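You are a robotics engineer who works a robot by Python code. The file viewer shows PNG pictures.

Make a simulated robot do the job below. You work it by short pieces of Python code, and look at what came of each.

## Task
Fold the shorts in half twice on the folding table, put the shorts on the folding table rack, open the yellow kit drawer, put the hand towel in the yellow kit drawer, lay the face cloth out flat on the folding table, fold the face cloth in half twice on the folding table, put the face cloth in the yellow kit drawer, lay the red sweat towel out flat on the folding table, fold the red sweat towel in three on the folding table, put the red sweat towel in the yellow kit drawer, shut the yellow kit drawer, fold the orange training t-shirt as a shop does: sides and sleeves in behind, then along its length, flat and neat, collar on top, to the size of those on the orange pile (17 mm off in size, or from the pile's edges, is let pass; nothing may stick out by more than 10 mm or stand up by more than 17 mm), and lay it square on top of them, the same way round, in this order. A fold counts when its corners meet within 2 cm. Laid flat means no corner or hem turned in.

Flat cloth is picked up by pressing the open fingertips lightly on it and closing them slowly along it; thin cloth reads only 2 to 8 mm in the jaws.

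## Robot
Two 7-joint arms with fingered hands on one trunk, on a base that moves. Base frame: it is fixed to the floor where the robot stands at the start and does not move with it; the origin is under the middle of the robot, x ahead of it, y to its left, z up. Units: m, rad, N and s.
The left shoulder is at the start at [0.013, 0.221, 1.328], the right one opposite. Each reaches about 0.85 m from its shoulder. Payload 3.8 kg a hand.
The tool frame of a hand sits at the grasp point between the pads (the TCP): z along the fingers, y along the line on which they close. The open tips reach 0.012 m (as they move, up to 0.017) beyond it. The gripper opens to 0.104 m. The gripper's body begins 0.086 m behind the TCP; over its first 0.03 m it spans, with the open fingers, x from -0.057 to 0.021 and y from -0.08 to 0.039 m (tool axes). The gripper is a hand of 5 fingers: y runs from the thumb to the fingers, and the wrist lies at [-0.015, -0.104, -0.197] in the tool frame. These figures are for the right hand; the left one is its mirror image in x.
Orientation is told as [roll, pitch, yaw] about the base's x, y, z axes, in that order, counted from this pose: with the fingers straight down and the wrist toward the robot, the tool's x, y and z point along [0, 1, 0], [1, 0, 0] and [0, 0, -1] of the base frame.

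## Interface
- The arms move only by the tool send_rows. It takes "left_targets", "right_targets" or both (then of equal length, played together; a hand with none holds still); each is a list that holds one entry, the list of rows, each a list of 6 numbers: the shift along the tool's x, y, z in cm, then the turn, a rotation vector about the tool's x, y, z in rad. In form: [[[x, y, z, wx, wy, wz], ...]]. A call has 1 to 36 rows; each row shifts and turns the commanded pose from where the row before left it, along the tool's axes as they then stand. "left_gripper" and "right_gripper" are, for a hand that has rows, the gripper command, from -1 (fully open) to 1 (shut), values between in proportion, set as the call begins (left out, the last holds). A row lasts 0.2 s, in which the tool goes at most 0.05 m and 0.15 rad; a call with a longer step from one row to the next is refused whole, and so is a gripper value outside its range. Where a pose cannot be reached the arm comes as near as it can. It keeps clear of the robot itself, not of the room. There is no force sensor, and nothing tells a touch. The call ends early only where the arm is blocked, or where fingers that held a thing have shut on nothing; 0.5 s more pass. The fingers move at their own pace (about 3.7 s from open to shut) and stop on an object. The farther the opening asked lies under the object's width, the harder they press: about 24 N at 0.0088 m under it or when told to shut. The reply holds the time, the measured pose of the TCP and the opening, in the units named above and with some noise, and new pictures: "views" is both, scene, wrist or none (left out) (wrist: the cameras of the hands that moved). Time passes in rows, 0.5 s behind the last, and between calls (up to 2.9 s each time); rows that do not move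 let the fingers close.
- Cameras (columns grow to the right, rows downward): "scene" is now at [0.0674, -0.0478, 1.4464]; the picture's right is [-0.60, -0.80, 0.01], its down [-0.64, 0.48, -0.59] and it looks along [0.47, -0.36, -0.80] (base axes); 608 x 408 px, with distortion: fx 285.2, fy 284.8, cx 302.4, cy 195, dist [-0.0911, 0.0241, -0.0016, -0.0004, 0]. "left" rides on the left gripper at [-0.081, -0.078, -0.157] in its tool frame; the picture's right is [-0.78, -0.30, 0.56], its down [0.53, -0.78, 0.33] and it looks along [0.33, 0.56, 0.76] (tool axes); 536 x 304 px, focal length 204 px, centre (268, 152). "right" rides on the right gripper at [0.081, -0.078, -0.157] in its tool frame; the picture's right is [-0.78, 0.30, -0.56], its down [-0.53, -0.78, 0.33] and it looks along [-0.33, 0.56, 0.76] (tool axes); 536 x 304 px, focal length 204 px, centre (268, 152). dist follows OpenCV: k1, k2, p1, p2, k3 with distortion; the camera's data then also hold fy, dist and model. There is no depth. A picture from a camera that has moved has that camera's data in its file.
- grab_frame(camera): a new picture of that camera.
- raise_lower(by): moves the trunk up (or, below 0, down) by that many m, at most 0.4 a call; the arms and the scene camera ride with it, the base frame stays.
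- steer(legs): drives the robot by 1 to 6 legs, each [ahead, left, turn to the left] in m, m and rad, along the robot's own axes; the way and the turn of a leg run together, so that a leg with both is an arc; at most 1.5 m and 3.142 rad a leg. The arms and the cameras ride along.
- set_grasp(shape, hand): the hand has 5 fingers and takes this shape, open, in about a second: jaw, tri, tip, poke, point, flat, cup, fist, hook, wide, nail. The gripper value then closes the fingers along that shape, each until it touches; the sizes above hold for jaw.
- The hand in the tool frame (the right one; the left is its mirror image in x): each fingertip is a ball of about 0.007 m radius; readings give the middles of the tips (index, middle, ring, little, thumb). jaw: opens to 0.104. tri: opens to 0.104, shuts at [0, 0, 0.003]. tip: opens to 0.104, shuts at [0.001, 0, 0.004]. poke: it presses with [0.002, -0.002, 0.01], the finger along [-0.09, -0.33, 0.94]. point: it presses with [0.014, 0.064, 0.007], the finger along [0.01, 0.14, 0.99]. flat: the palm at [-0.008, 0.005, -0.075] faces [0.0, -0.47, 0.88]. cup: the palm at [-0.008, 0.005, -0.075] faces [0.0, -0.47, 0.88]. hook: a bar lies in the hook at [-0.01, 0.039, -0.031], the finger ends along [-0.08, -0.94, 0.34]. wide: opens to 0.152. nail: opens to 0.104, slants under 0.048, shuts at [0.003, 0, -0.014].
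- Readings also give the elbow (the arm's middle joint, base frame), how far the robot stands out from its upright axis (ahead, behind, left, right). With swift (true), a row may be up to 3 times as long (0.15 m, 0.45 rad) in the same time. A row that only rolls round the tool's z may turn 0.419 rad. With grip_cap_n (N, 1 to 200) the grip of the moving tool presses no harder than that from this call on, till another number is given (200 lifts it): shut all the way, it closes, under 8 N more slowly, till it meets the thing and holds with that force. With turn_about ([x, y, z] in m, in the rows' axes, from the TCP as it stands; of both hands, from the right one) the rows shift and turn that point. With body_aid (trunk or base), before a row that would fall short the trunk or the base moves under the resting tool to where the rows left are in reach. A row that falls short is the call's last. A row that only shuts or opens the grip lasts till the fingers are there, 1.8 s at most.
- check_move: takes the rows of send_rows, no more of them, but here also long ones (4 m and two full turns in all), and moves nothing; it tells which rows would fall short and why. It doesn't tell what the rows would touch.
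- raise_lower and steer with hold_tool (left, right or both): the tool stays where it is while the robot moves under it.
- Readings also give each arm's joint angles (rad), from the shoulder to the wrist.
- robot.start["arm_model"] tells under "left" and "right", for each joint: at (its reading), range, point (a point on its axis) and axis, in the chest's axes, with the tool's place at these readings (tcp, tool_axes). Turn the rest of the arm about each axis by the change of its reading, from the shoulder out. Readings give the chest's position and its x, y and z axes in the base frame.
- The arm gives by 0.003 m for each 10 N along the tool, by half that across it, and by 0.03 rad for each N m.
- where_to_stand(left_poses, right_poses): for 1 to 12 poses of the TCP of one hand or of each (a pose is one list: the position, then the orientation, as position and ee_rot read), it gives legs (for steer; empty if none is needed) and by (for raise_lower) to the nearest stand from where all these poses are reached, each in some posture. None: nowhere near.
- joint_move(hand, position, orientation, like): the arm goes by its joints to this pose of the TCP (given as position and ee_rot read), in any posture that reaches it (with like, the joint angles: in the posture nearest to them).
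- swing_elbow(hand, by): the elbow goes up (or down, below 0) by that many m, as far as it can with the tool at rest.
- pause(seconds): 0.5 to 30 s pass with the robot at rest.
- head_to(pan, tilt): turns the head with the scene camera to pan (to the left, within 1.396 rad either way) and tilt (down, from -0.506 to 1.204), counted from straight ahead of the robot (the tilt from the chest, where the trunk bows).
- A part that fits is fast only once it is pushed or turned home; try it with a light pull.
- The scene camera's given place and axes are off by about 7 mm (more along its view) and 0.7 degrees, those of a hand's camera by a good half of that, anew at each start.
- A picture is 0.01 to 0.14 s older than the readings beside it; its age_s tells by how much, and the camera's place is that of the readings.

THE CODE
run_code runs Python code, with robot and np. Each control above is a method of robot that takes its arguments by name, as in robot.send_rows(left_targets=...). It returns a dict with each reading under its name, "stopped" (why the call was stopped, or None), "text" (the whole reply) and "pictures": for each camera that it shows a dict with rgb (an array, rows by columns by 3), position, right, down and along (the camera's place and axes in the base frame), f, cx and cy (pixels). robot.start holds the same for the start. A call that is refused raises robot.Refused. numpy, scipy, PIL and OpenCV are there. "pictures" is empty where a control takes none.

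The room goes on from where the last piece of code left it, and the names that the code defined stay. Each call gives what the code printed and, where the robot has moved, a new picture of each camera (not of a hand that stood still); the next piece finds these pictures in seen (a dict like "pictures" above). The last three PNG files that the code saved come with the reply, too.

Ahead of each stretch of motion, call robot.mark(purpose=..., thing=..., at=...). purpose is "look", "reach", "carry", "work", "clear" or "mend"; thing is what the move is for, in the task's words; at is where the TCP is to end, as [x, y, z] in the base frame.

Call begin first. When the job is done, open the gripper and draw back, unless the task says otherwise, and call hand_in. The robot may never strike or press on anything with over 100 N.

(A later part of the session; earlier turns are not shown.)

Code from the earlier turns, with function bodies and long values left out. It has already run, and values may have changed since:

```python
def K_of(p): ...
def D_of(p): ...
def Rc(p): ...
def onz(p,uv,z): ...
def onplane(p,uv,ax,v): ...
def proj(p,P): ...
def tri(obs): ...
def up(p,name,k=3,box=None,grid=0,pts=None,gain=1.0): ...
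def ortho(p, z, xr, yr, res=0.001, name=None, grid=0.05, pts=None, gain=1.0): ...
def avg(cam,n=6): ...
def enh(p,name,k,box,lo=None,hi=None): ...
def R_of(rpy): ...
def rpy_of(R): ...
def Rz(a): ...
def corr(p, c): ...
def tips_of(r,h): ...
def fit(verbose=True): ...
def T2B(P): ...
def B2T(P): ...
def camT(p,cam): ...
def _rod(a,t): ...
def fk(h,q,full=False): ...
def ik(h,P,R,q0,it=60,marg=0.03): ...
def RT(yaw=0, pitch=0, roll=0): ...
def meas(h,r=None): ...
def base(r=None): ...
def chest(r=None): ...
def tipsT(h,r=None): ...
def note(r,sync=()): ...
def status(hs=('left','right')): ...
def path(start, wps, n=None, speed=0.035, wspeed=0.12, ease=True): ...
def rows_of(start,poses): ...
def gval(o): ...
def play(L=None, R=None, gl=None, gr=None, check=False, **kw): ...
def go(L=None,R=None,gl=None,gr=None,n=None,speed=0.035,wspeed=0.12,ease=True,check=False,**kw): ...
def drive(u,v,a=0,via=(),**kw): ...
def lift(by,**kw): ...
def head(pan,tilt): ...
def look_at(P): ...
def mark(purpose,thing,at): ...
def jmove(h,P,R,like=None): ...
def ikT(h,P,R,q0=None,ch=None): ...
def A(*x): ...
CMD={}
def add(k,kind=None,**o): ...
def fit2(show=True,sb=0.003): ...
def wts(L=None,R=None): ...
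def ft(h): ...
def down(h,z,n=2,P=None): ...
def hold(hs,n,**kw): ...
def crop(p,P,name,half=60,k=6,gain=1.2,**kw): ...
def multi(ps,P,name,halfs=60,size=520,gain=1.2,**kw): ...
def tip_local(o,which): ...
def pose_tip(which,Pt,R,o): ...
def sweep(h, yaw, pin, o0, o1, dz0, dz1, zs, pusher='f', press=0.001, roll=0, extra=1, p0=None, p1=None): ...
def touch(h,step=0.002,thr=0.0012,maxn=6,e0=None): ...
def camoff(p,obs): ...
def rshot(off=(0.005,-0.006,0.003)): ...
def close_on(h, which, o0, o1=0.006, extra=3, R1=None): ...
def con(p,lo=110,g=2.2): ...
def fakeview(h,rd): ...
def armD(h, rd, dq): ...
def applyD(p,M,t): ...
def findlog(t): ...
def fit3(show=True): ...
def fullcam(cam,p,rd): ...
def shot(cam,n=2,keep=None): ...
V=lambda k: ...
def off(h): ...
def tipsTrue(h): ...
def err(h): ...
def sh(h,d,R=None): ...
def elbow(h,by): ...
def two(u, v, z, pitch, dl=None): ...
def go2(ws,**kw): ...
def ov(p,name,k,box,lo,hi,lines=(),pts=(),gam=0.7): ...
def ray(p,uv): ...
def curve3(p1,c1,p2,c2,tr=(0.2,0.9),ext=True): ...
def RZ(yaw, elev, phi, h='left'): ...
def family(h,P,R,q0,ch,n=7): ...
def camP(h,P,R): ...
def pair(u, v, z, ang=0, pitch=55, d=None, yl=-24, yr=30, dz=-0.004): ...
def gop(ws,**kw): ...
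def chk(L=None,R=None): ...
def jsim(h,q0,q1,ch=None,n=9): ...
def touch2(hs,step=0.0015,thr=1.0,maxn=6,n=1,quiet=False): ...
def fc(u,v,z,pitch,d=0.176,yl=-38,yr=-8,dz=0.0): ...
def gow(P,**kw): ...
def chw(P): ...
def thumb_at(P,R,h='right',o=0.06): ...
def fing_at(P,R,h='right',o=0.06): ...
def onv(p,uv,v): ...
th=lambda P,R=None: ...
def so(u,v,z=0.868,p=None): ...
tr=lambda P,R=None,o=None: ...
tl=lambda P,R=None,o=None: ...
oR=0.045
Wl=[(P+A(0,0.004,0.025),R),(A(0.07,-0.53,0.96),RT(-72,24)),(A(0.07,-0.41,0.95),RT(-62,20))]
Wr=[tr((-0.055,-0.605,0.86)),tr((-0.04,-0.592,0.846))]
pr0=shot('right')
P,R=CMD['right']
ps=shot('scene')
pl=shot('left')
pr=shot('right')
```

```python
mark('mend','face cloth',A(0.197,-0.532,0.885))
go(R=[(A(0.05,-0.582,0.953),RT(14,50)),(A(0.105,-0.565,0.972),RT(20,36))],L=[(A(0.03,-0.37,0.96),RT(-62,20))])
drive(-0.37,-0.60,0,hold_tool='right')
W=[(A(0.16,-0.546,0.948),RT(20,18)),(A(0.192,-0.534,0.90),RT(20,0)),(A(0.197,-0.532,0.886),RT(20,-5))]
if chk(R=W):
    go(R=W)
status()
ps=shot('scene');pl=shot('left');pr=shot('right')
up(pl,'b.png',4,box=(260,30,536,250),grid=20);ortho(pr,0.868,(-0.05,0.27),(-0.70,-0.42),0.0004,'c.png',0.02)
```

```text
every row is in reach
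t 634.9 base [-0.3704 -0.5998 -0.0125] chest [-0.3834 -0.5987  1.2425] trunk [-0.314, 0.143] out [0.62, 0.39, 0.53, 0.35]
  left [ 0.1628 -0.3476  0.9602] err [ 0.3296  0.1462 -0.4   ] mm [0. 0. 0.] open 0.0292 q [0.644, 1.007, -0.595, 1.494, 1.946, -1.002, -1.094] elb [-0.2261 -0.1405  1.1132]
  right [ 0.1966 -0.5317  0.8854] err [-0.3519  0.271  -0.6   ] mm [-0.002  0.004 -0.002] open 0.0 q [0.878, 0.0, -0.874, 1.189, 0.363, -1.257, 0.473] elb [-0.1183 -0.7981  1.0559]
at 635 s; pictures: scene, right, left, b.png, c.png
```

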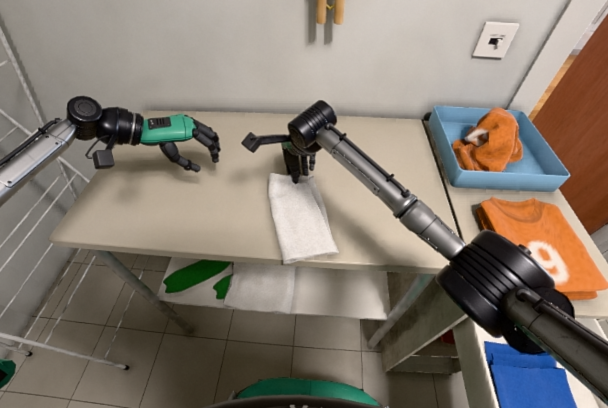

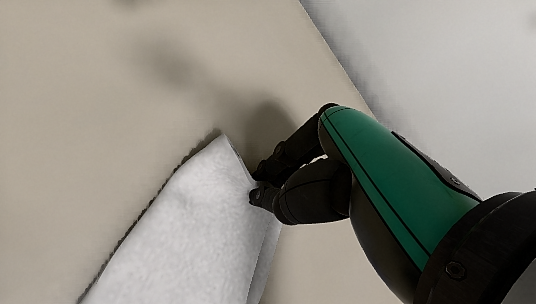

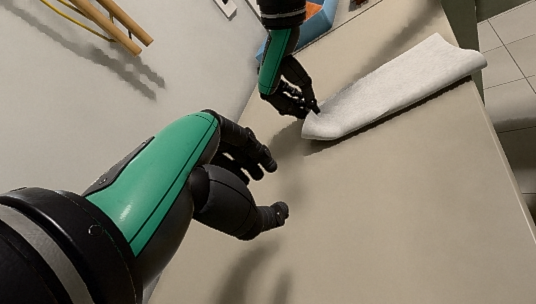

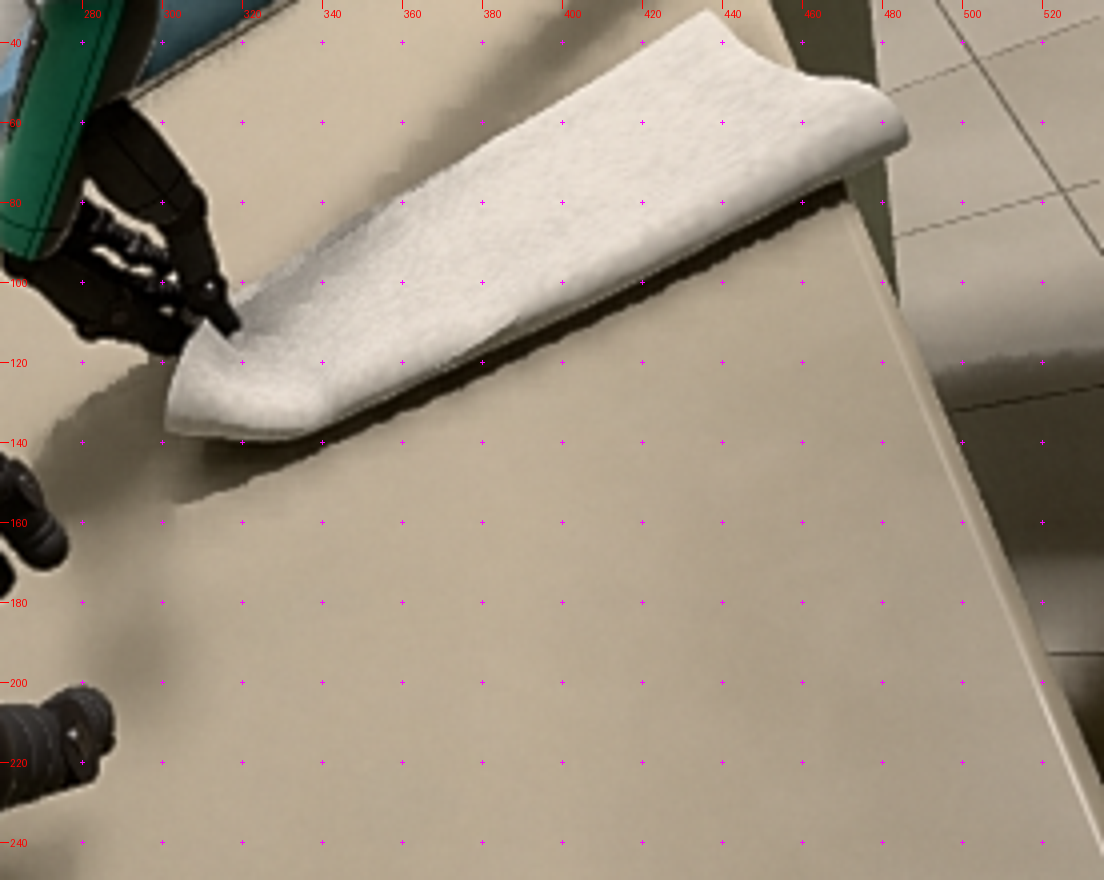

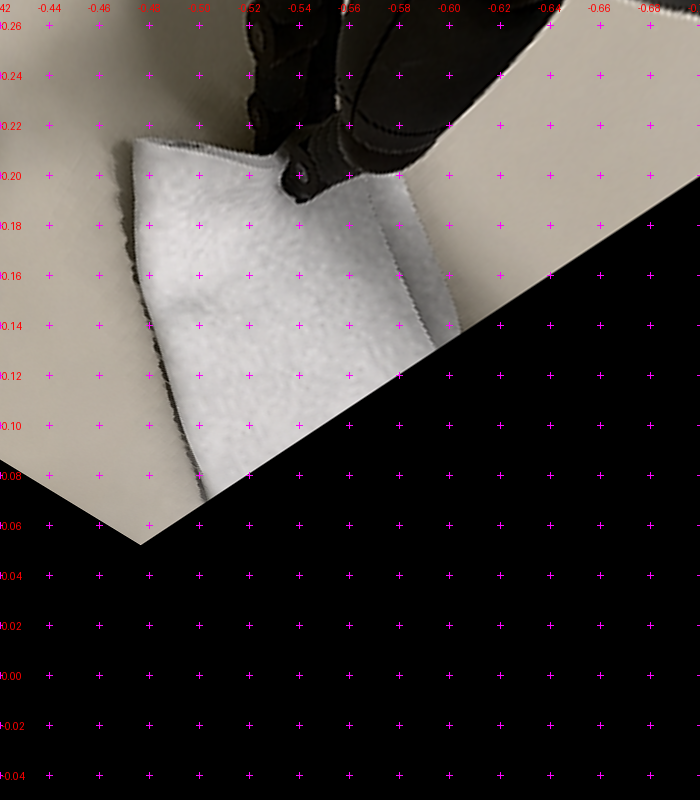

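```python
go(R=[(A(0.199,-0.531,0.898),RT(20,0))],n=5,gr=gval(0.04),ease=False)
status(['right'])
ps=shot('scene',4);pl=shot('left',4);pr=shot('right',4)
ortho(ps,0.868,(-0.03,0.27),(-0.68,-0.42),0.0003,'a.png',0.02);up(pl,'b.png',4,box=(260,20,536,200),grid=20);ortho(pr,0.868,(0.05,0.27),(-0.66,-0.42),0.0003,'c.png',0.02)
```

```text
t 636.3 base [-0.3704 -0.5997 -0.0125] chest [-0.3836 -0.5989  1.2427] trunk [-0.314, 0.143] out [0.64, 0.39, 0.53, 0.35]
  right [ 0.1988 -0.53    0.8976] err [-0.2217  1.0351 -0.4   ] mm [-0.    -0.    -0.003] open 0.0402 q [0.855, 0.052, -0.904, 1.293, 0.326, -1.215, 0.531] elb [-0.1221 -0.8137  1.05  ]
at 636 s; pictures: scene, right, a.png, b.png, c.png
```

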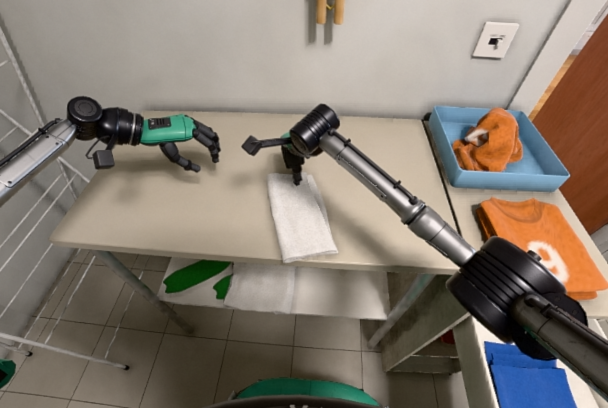

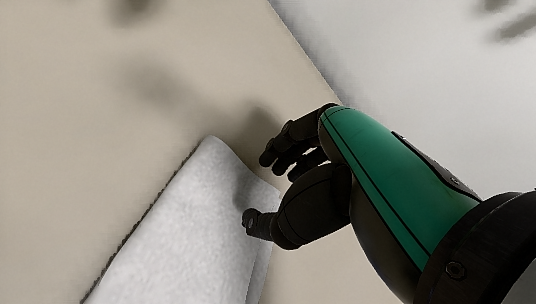

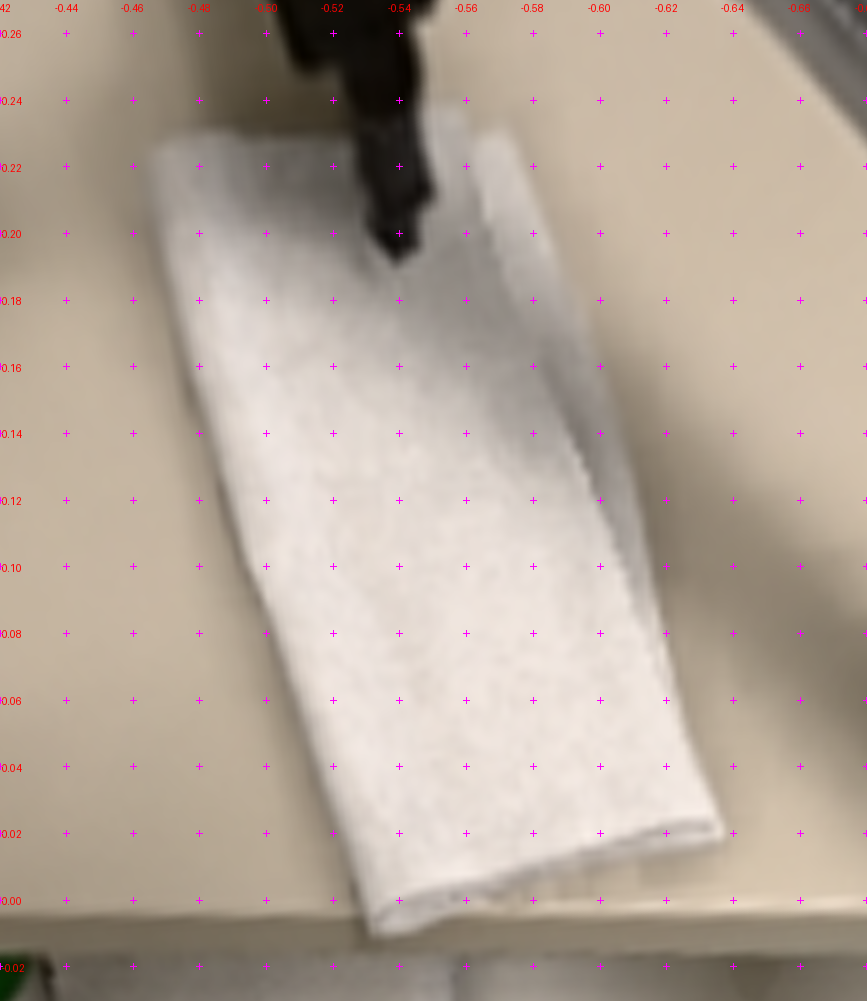

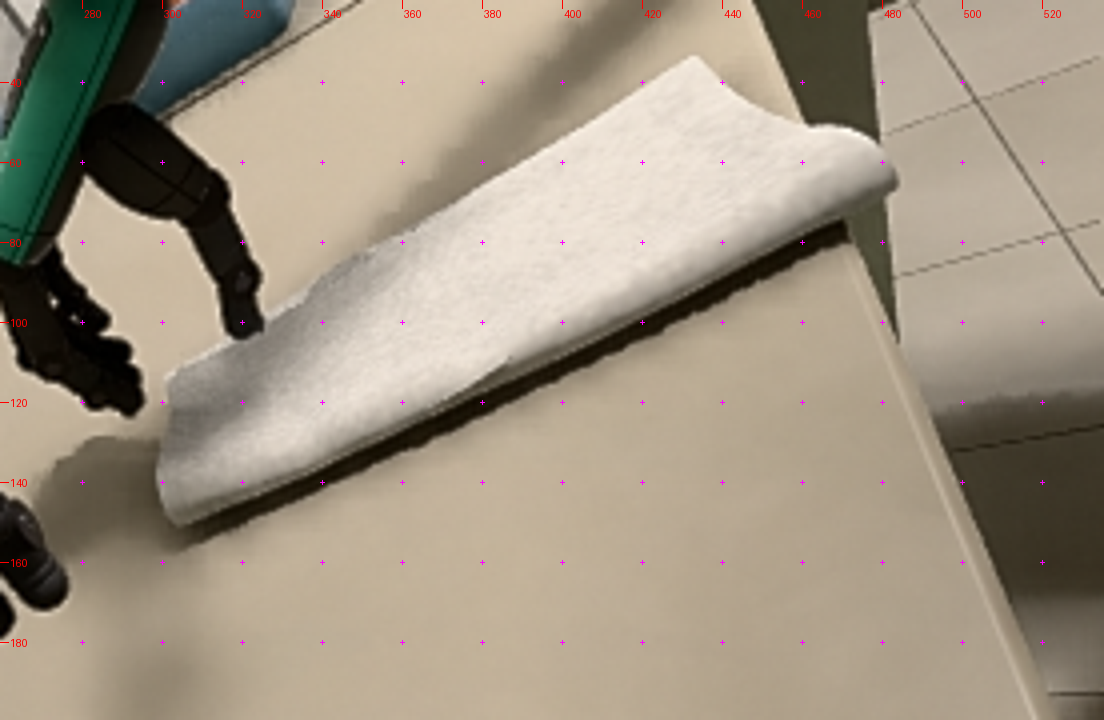

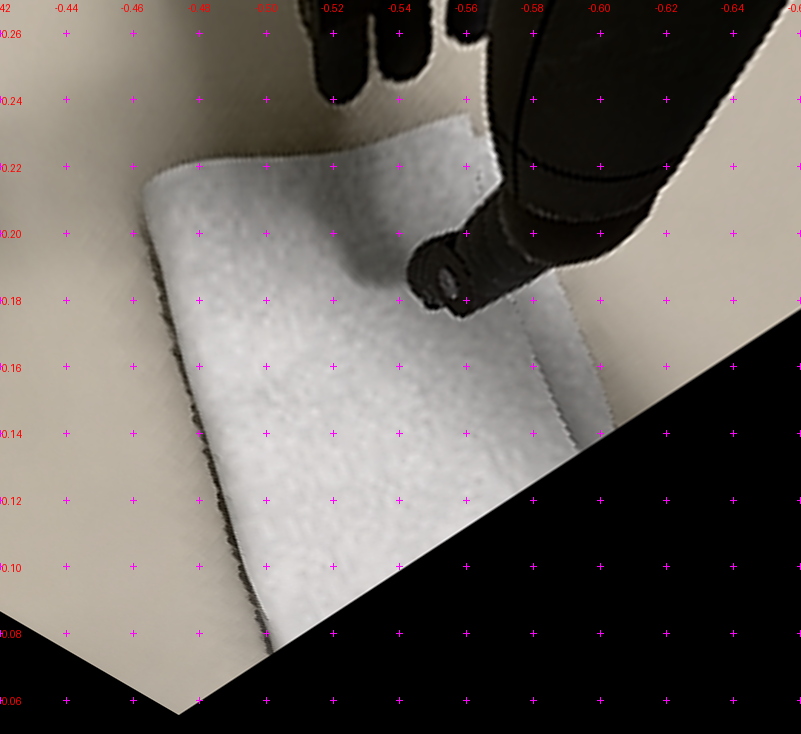

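```python
mark('reach','face cloth',A(0.0,-0.585,0.85))
go(R=[(A(0.17,-0.54,0.945),RT(19,12))],gr=gval(0.07))
drive(-0.49,-0.615,0)
fr=lambda P,R,o: fing_at(P,R,'right',o)
Rq=RT(15,40)
W=[fr((0.043,-0.571,0.92),Rq,0.07),fr((0.043,-0.571,0.882),Rq,0.07)]
Wl=[(A(0.07,-0.39,0.96),RT(-62,20))]
if chk(R=W,L=Wl*2):
    go(R=W,L=Wl)
    touch2(['right'],step=0.002,thr=0.7,maxn=6)
    print(tipsTrue('right'))
    P,R=CMD['right']
    go(R=[(P+A(-0.031,-0.009,0),R)],n=5)
    status();print(tipsTrue('right'))
    ps=shot('scene');pl=shot('left');pr=shot('right')
    up(pl,'b.png',5,box=(260,0,480,190),grid=10);up(pr,'c.png',6,box=(150,90,330,250),grid=10,gain=1.3)
```

```text
every row is in reach
[('r', np.float64(0.8528), np.float64(-1.1))]
[('r', np.float64(0.8508), np.float64(-0.3))]
[[ 0.0418 -0.5641  0.8768]
 [ 0.0462 -0.5796  0.8766]
 [ 0.048  -0.5972  0.88  ]
 [ 0.0457 -0.6144  0.891 ]
 [-0.0207 -0.5867  0.8236]]
t 643.8 base [-0.4897 -0.6149  0.0025] chest [-0.502  -0.6149  1.2428] trunk [-0.314, 0.142] out [0.62, 0.35, 0.51, 0.38]
  left [ 0.0714 -0.3895  0.9595] err [ 1.3626  0.491  -0.5   ] mm [-0.001  0.002 -0.   ] open 0.0292 q [0.752, 0.881, -0.654, 1.403, 1.855, -1.014, -1.049] elb [-0.3174 -0.1796  1.1031]
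  right [-0.023  -0.5891  0.8507] err [ 1.1906 -0.0294 -0.0583] mm [-0.005  0.002  0.001] open 0.0706 q [0.18, 0.389, -0.962, 1.817, -0.911, -0.745, 1.319] elb [-0.409  -0.9238  0.9662]
[[ 0.0105 -0.5736  0.8768]
 [ 0.0149 -0.5891  0.8766]
 [ 0.0167 -0.6067  0.8801]
 [ 0.0144 -0.6239  0.891 ]
 [-0.0519 -0.5961  0.8236]]
at 644 s; pictures: scene, right, left, b.png, c.png
```

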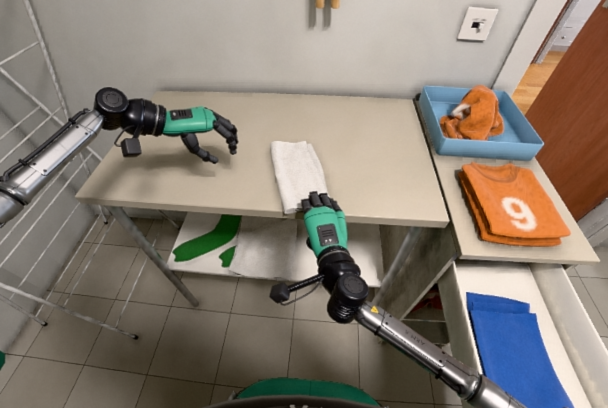

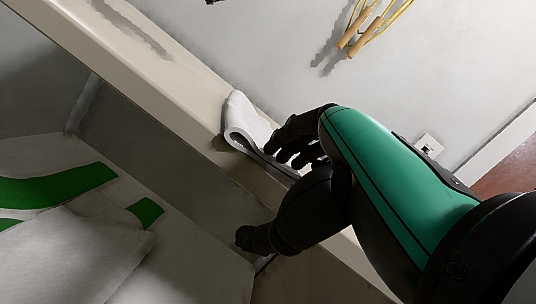

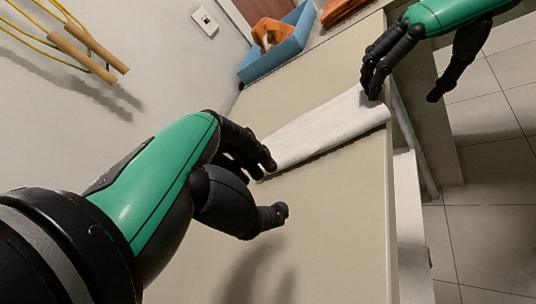

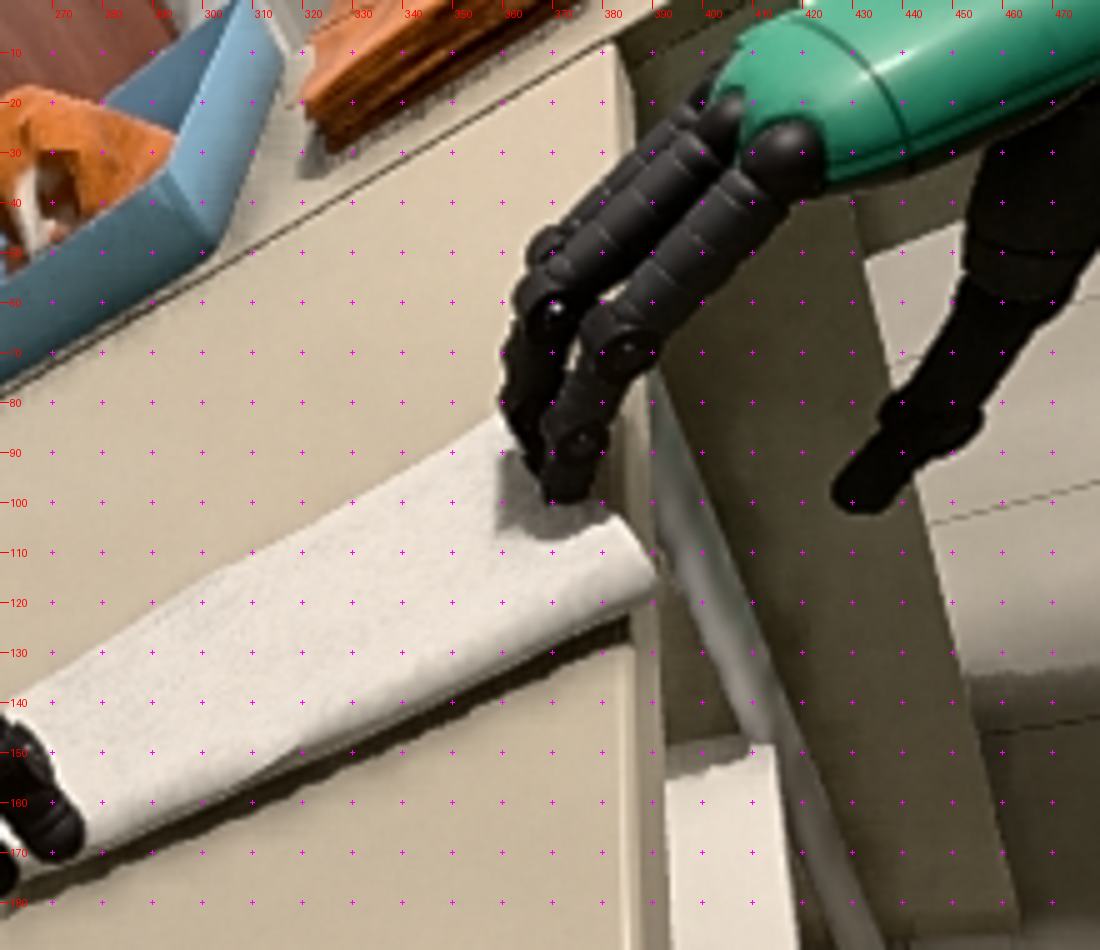

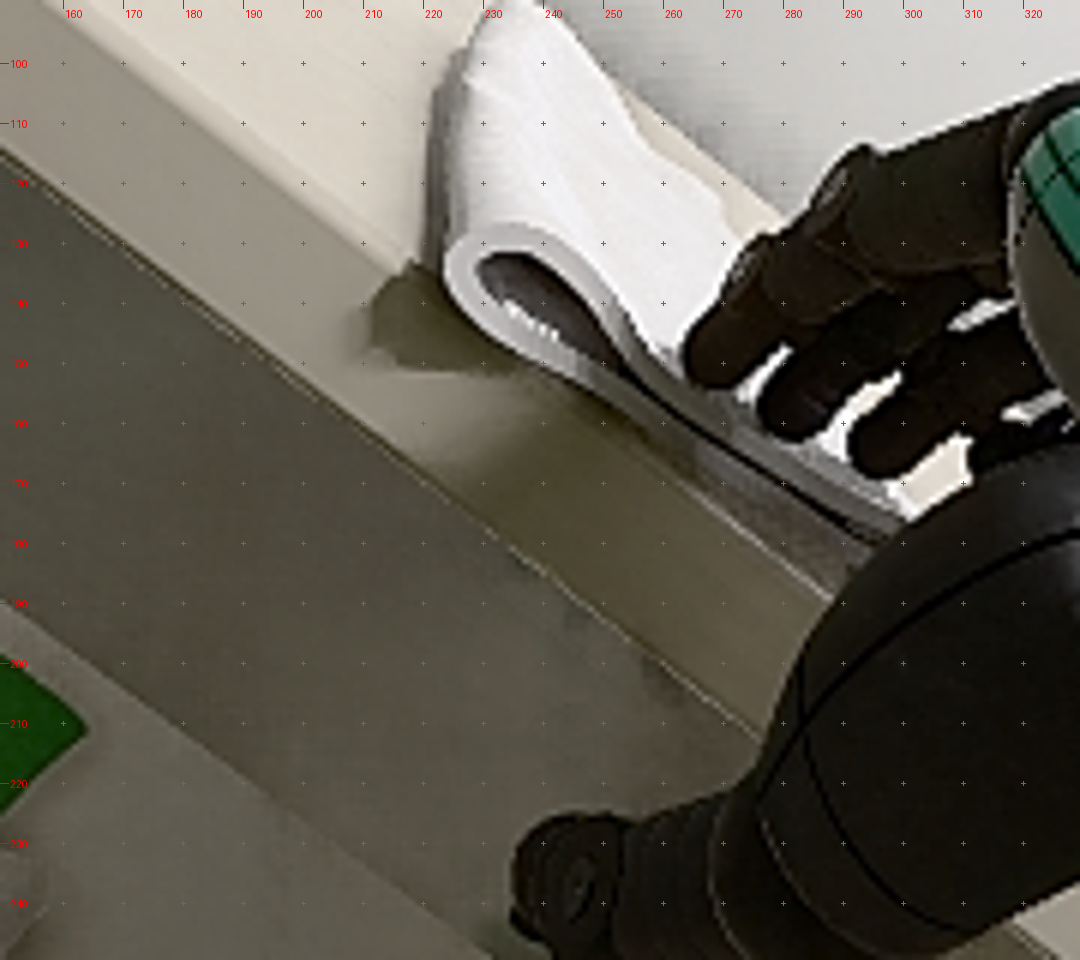

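```python
P,R=CMD['right']
go(R=[(P+A(0.008,0.002,0.007),R),(P+A(0.028,0.008,0.006),R),(P+A(0.030,0.009,-0.005),R)],n=5)
print(err('right'),tipsTrue('right')[:2])
P,R=CMD['right']
go(R=[(P+A(-0.031,-0.009,0),R)],n=5)
status(['right']);print(tipsTrue('right'))
ps=shot('scene');pl=shot('left');pr=shot('right')
up(pl,'b.png',5,box=(260,0,480,190),grid=10);up(pr,'c.png',6,box=(150,90,330,250),grid=10,gain=1.3)
```

```text
[ 1.   0.1 -0.4] [[ 0.0404 -0.5646  0.8717]
 [ 0.0448 -0.5801  0.8715]]
t 646.5 base [-0.4897 -0.6149  0.0025] chest [-0.502  -0.6149  1.2425] trunk [-0.314, 0.142] out [0.62, 0.35, 0.51, 0.38]
  right [-0.0238 -0.5891  0.8459] err [1.3852 0.0078 0.1417] mm [-0.005  0.002  0.001] open 0.0708 q [0.176, 0.386, -0.962, 1.805, -0.929, -0.738, 1.335] elb [-0.4108 -0.9233  0.9649]
[[ 0.0087 -0.5722  0.8708]
 [ 0.0141 -0.5891  0.8718]
 [ 0.0159 -0.6067  0.8753]
 [ 0.0136 -0.6238  0.8862]
 [-0.0527 -0.5961  0.8188]]
at 647 s; pictures: scene, right, b.png, c.png
```

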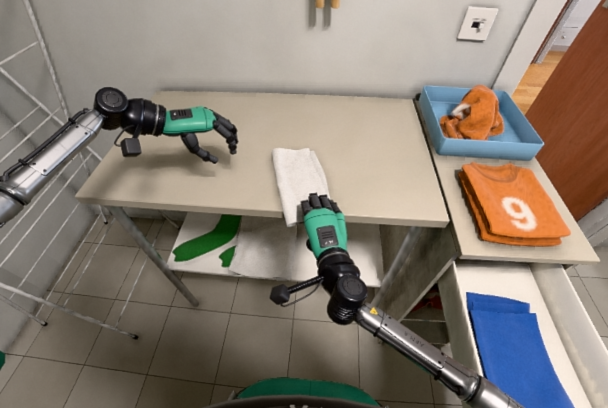

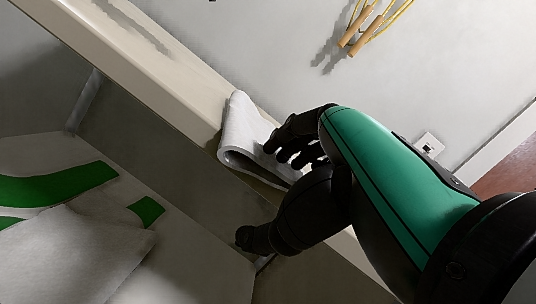

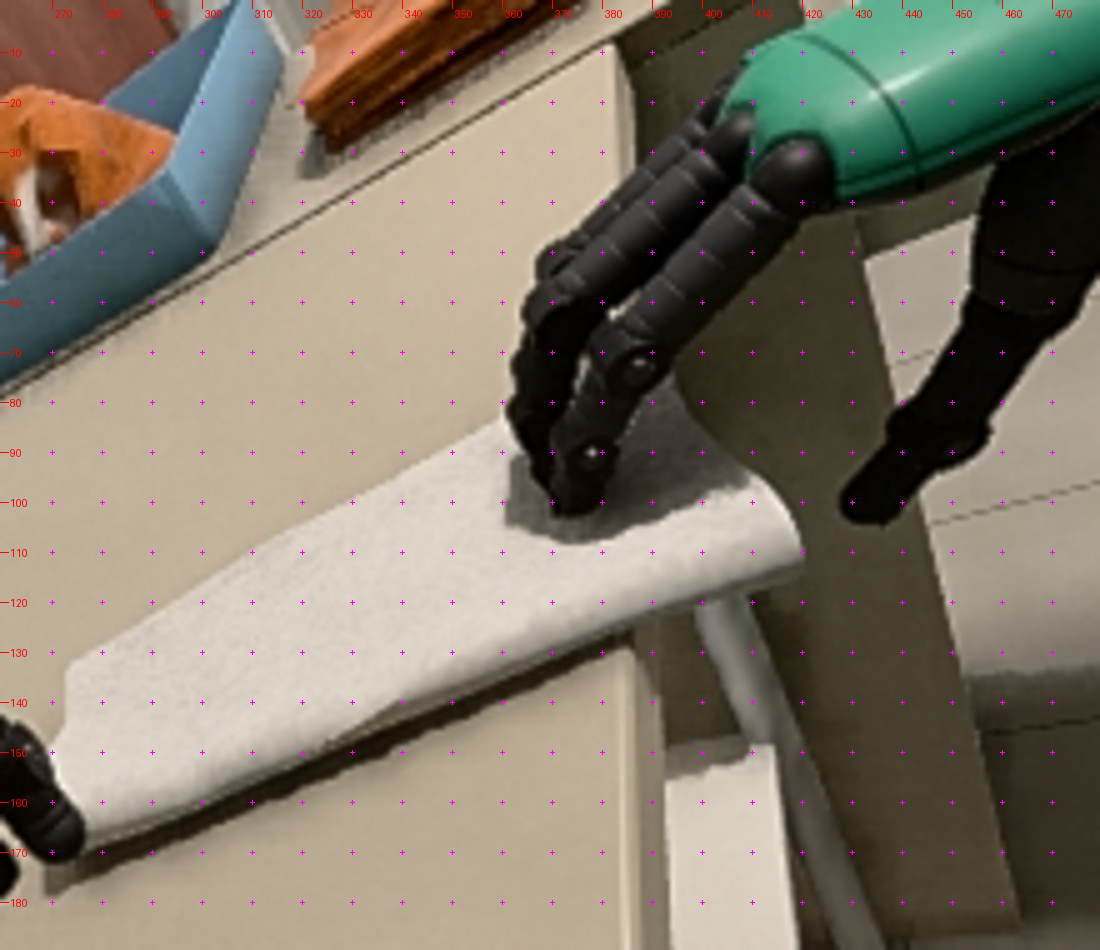

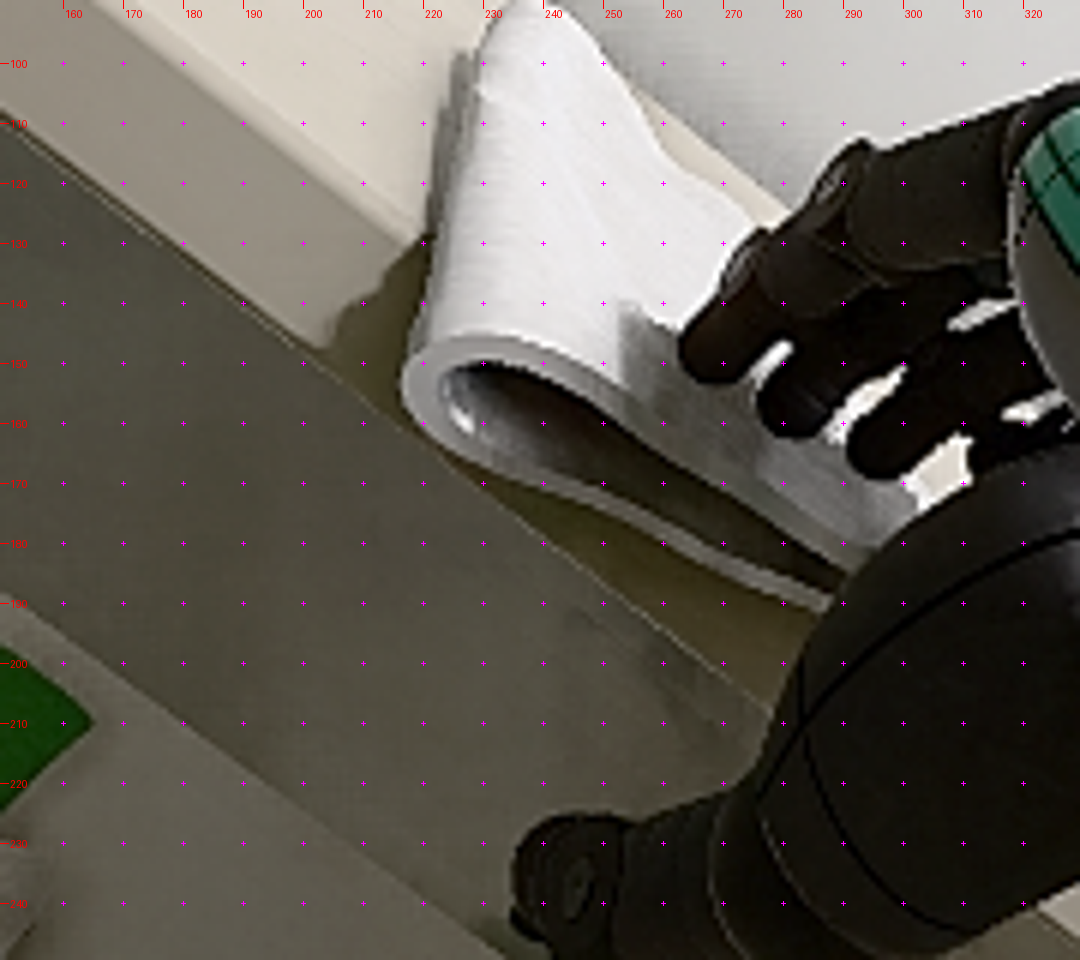

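```python
RR=RT(17,72);oR=0.03
P,R=CMD['right']
W=[(P+A(-0.003,0,0.012),RT(16,48)),tr((-0.022,-0.592,0.838),RT(17,64),0.045),tr((-0.0105,-0.589,0.846))]
if chk(R=W):
    go(R=W,gr=gval(oR),n=9)
    print(tipsTrue('right')); pr0=shot('right')
    go(R=[tr((-0.0085,-0.5885,0.868),RR,0.004)],n=7,gr=1,ease=False)
    status(['right']);print(tipsTrue('right'))
    ps=shot('scene');pl=shot('left');pr=shot('right')
    up(pr0,'a.png',6,box=(170,120,330,260),grid=10,gain=1.3);up(pl,'b.png',6,box=(300,30,470,170),grid=10);up(pr,'c.png',6,box=(170,120,330,260),grid=10,gain=1.3)
```

```text
every row is in reach
[[ 0.001  -0.5793  0.888 ]
 [ 0.0065 -0.5952  0.8883]
 [ 0.0081 -0.6126  0.889 ]
 [ 0.0023 -0.6292  0.8955]
 [-0.0115 -0.5896  0.8447]]
t 650.7 base [-0.4897 -0.615   0.0025] chest [-0.5025 -0.6148  1.2424] trunk [-0.314, 0.142] out [0.62, 0.35, 0.51, 0.38]
  right [-0.01   -0.5891  0.8756] err [-0.7301  0.0757 -0.5709] mm [-0.003  0.006  0.003] open 0.0 q [0.271, 0.372, -1.115, 1.473, -1.909, -0.941, 2.281] elb [-0.3885 -0.9171  0.9679]
[[-0.0079 -0.5797  0.8761]
 [-0.0014 -0.5966  0.8765]
 [-0.0012 -0.615   0.8782]
 [-0.0062 -0.6326  0.8837]
 [-0.0117 -0.5869  0.8611]]
at 651 s; pictures: scene, right, a.png, b.png, c.png
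```

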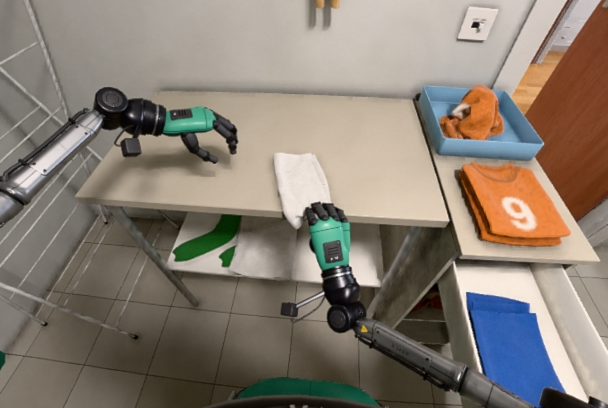

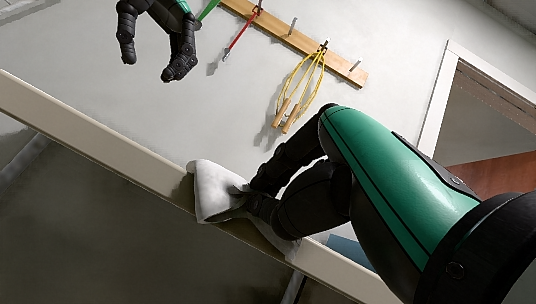

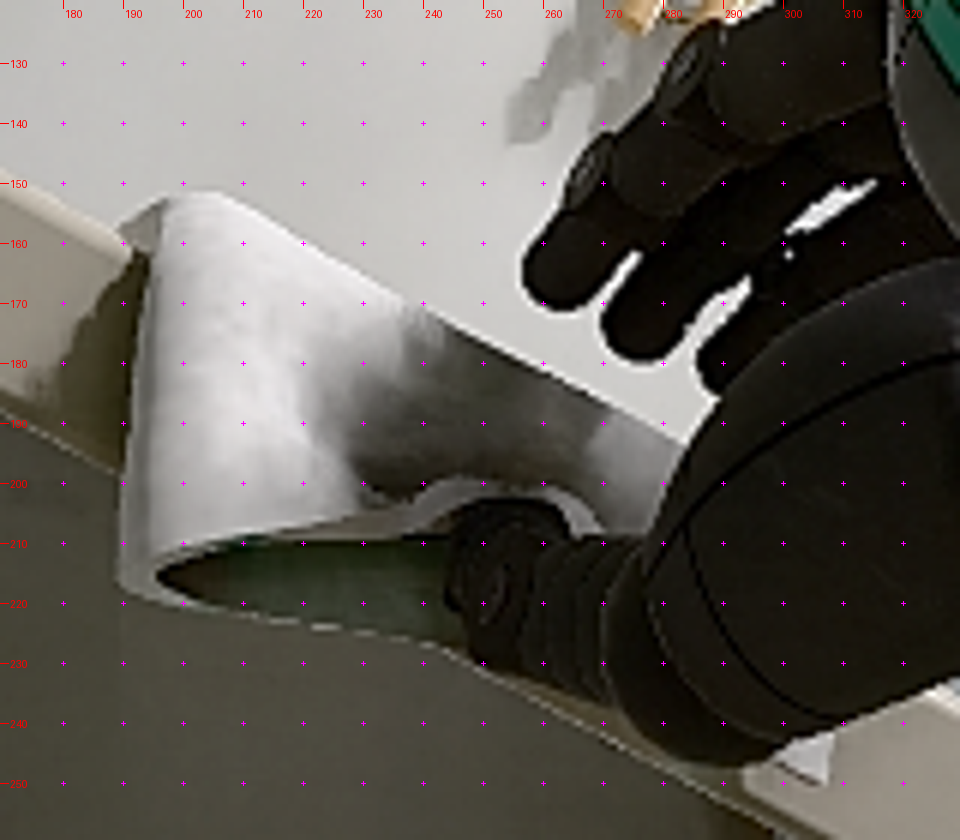

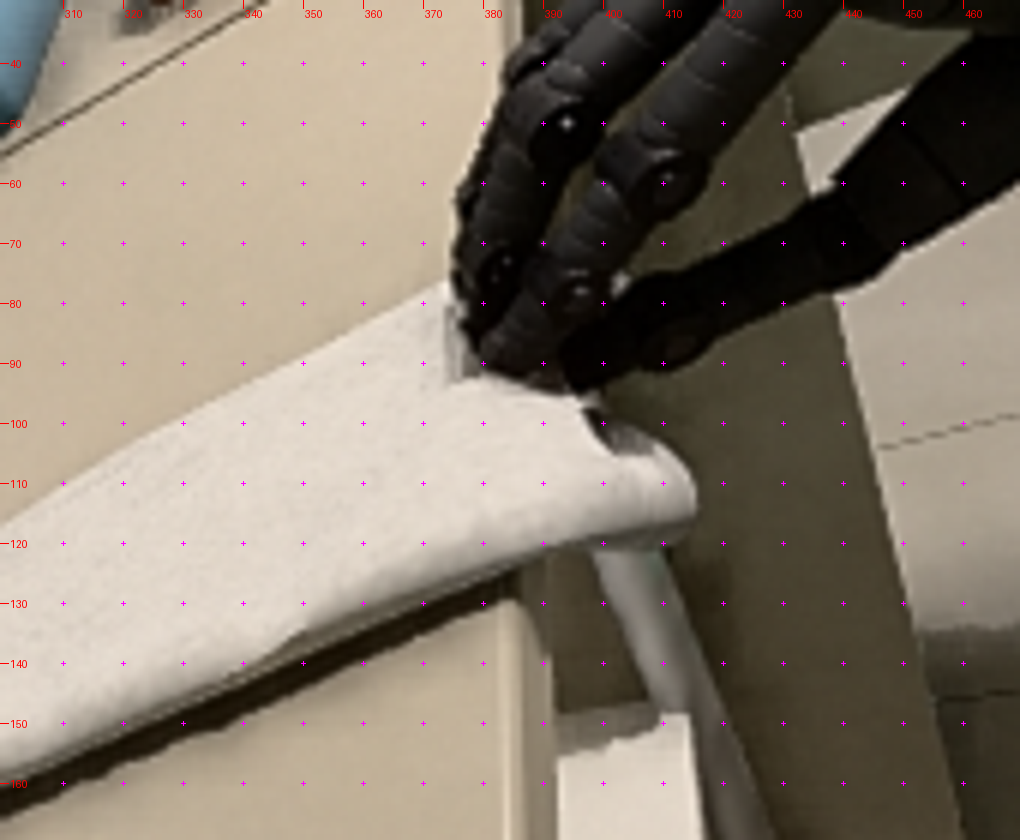

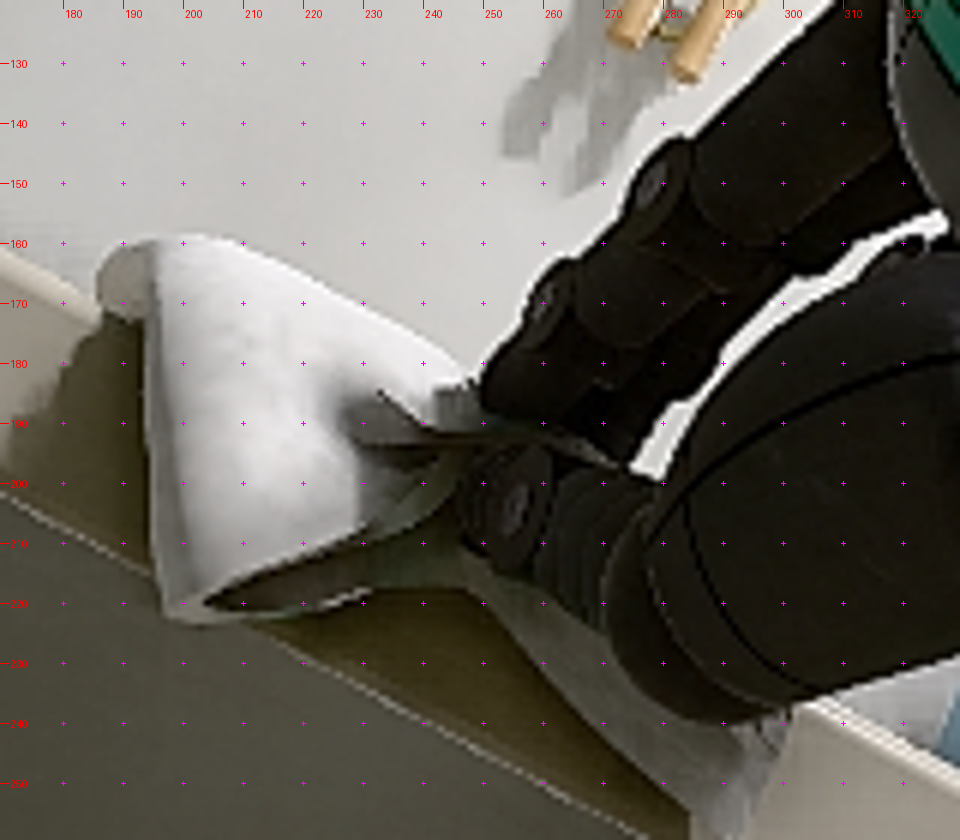

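```python
P,R=CMD['right']
mark('reach','face cloth',A(0.07,-0.565,0.875))
go(R=[(P+A(-0.003,0,0.004),R)],n=4,gr=gval(0.03),ease=False)
go(R=[(P+A(-0.035,-0.01,0.015),R),(A(-0.03,-0.60,0.94),RT(17,40)),(A(0.05,-0.572,0.94),RT(17,4))],gr=gval(0.046))
status(['right'])
ps=shot('scene',4);pl=shot('left',4);pr=shot('right',4)
ortho(ps,0.868,(-0.06,0.22),(-0.68,-0.42),0.0003,'a.png',0.02);ortho(pl,0.868,(-0.06,0.22),(-0.68,-0.42),0.0003,'b.png',0.02);ortho(pr,0.868,(-0.06,0.22),(-0.68,-0.42),0.0003,'c.png',0.02)
```

```text
t 655.5 base [-0.488  -0.6169  0.0015] chest [-0.5019 -0.6146  1.243 ] trunk [-0.314, 0.142] out [0.62, 0.35, 0.51, 0.35]
  right [ 0.0511 -0.5721  0.94  ] err [ 1.0847 -0.1162  0.    ] mm [-0.001  0.004  0.001] open 0.0442 q [0.735, 0.147, -0.817, 1.618, 0.225, -1.367, 0.574] elb [-0.2623 -0.8566  1.0272]
at 656 s; pictures: scene, right, a.png, b.png, c.png
```

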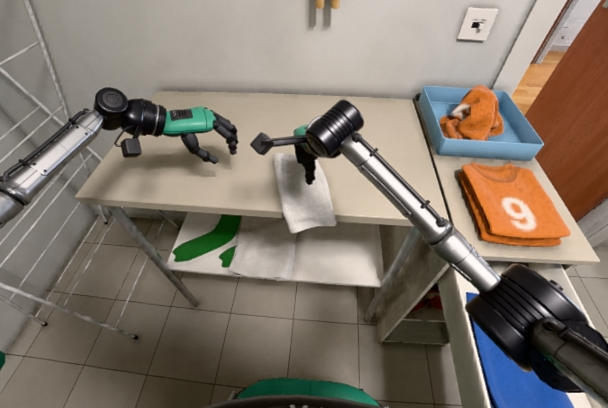

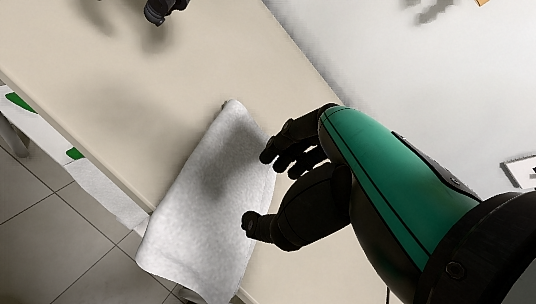

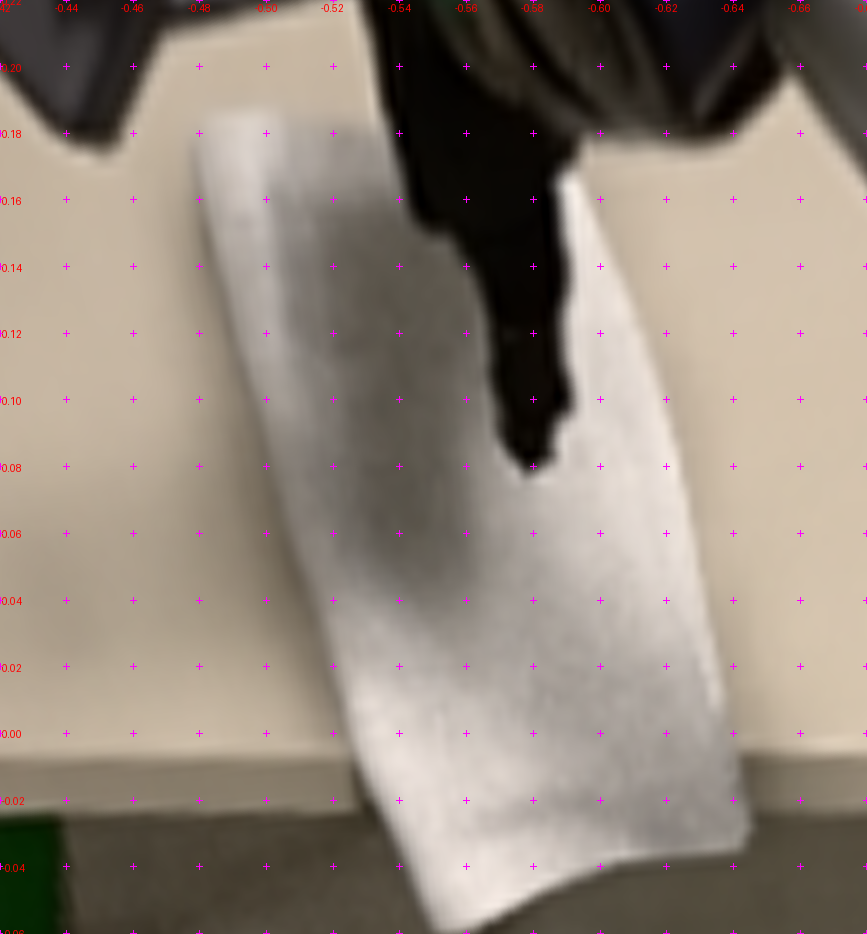

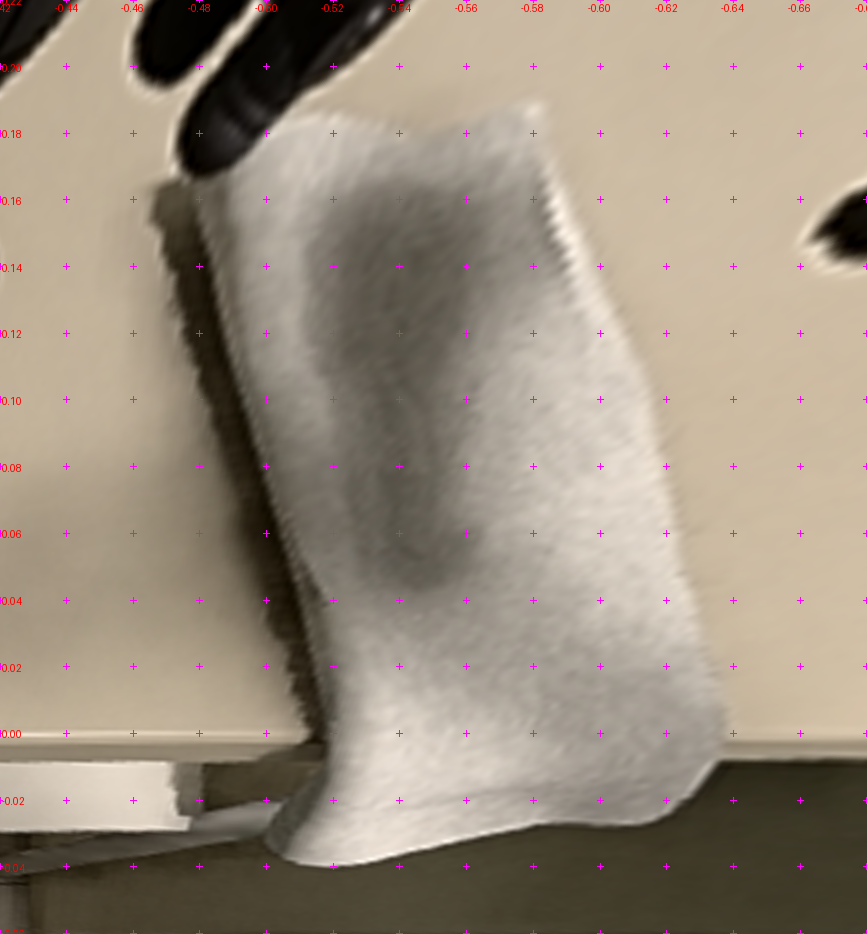

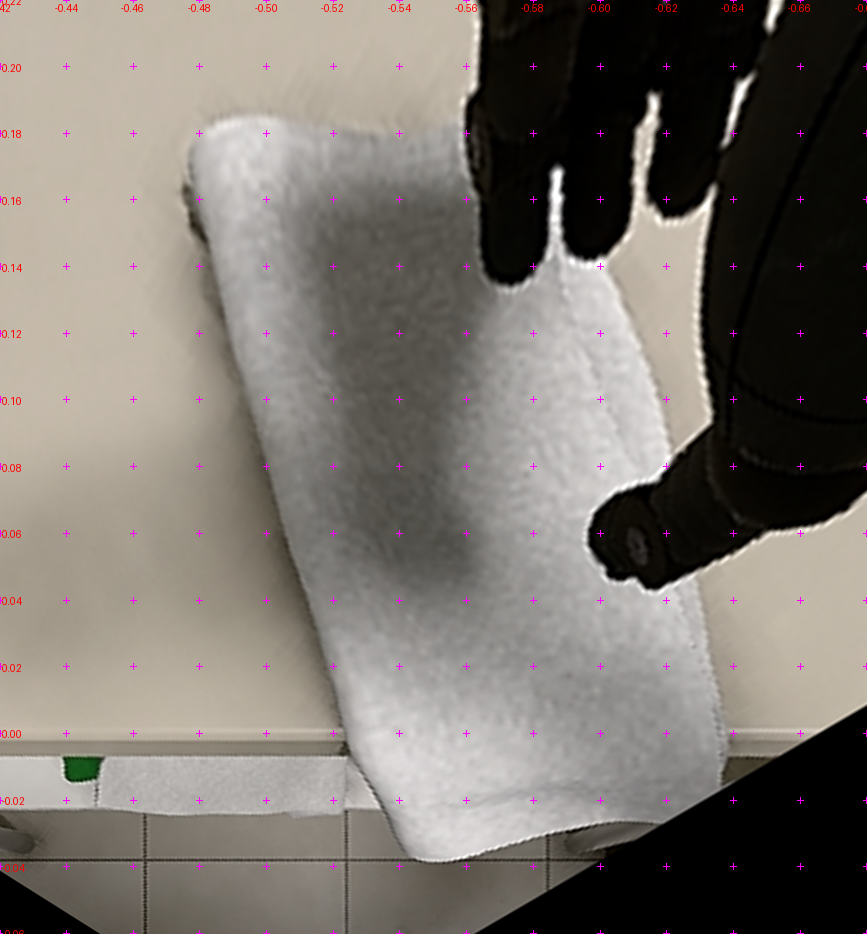

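```python
Rg=RT(15,2)
go(R=[(A(0.0605,-0.565,0.895),Rg),(A(0.0605,-0.565,0.8765),Rg)],n=5)
touch2(['right'],step=0.0015,thr=1.0,maxn=5)
print(tipsTrue('right'))
mark('work','face cloth',A(0.06,-0.565,0.985))
P,R=CMD['right']
go(R=[(P+A(0,0,-0.0007),R)],n=9,gr=1,ease=False)
status(['right']);print(tipsTrue('right'))
pl0=shot('left')
go(R=[(A(0.0605,-0.565,0.92),RT(15,0)),(A(0.06,-0.575,0.985),RT(12,0))],n=7)
status(['right'])
ps=shot('scene',4);pl=shot('left',4);pr=shot('right',4)
up(pl0,'a.png',5,box=(250,40,450,200),grid=10);up(pl,'b.png',6,box=(260,0,420,170),grid=10);up(ps,'c.png',8,box=(250,120,370,230),grid=10)
```

```text
[('r', np.float64(0.875), np.float64(-0.3))]
[('r', np.float64(0.8735), np.float64(0.6))]
[('r', np.float64(0.872), np.float64(1.2))]
[[ 0.0917 -0.551   0.8729]
 [ 0.0954 -0.5667  0.8737]
 [ 0.101  -0.5834  0.877 ]
 [ 0.1065 -0.5978  0.889 ]
 [ 0.0348 -0.5722  0.8719]]
t 662.7 base [-0.4879 -0.6169  0.0015] chest [-0.5023 -0.6148  1.243 ] trunk [-0.314, 0.142] out [0.62, 0.35, 0.51, 0.35]
  right [ 0.0617 -0.5647  0.8737] err [1.1954 0.2909 2.4   ] mm [0.005 0.001 0.003] open 0.0 q [0.71, 0.106, -0.864, 1.428, 0.182, -1.218, 0.618] elb [-0.2674 -0.8434  1.021 ]
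[[ 0.0652 -0.5584  0.8731]
 [ 0.0702 -0.5712  0.8728]
 [ 0.0717 -0.5913  0.8768]
 [ 0.0777 -0.6064  0.8884]
 [ 0.0507 -0.5675  0.8726]]
t 664.5 base [-0.488  -0.6169  0.0015] chest [-0.5019 -0.6145  1.2431] trunk [-0.314, 0.142] out [0.62, 0.35, 0.51, 0.35]
  right [ 0.0615 -0.5752  0.9847] err [ 1.5075 -0.2298 -0.3   ] mm [-0.001  0.005  0.   ] open 0.0 q [0.897, 0.122, -0.834, 1.555, 0.321, -1.518, 0.656] elb [-0.2298 -0.8492  1.061 ]
at 666 s; pictures: scene, right, a.png, b.png, c.png
```

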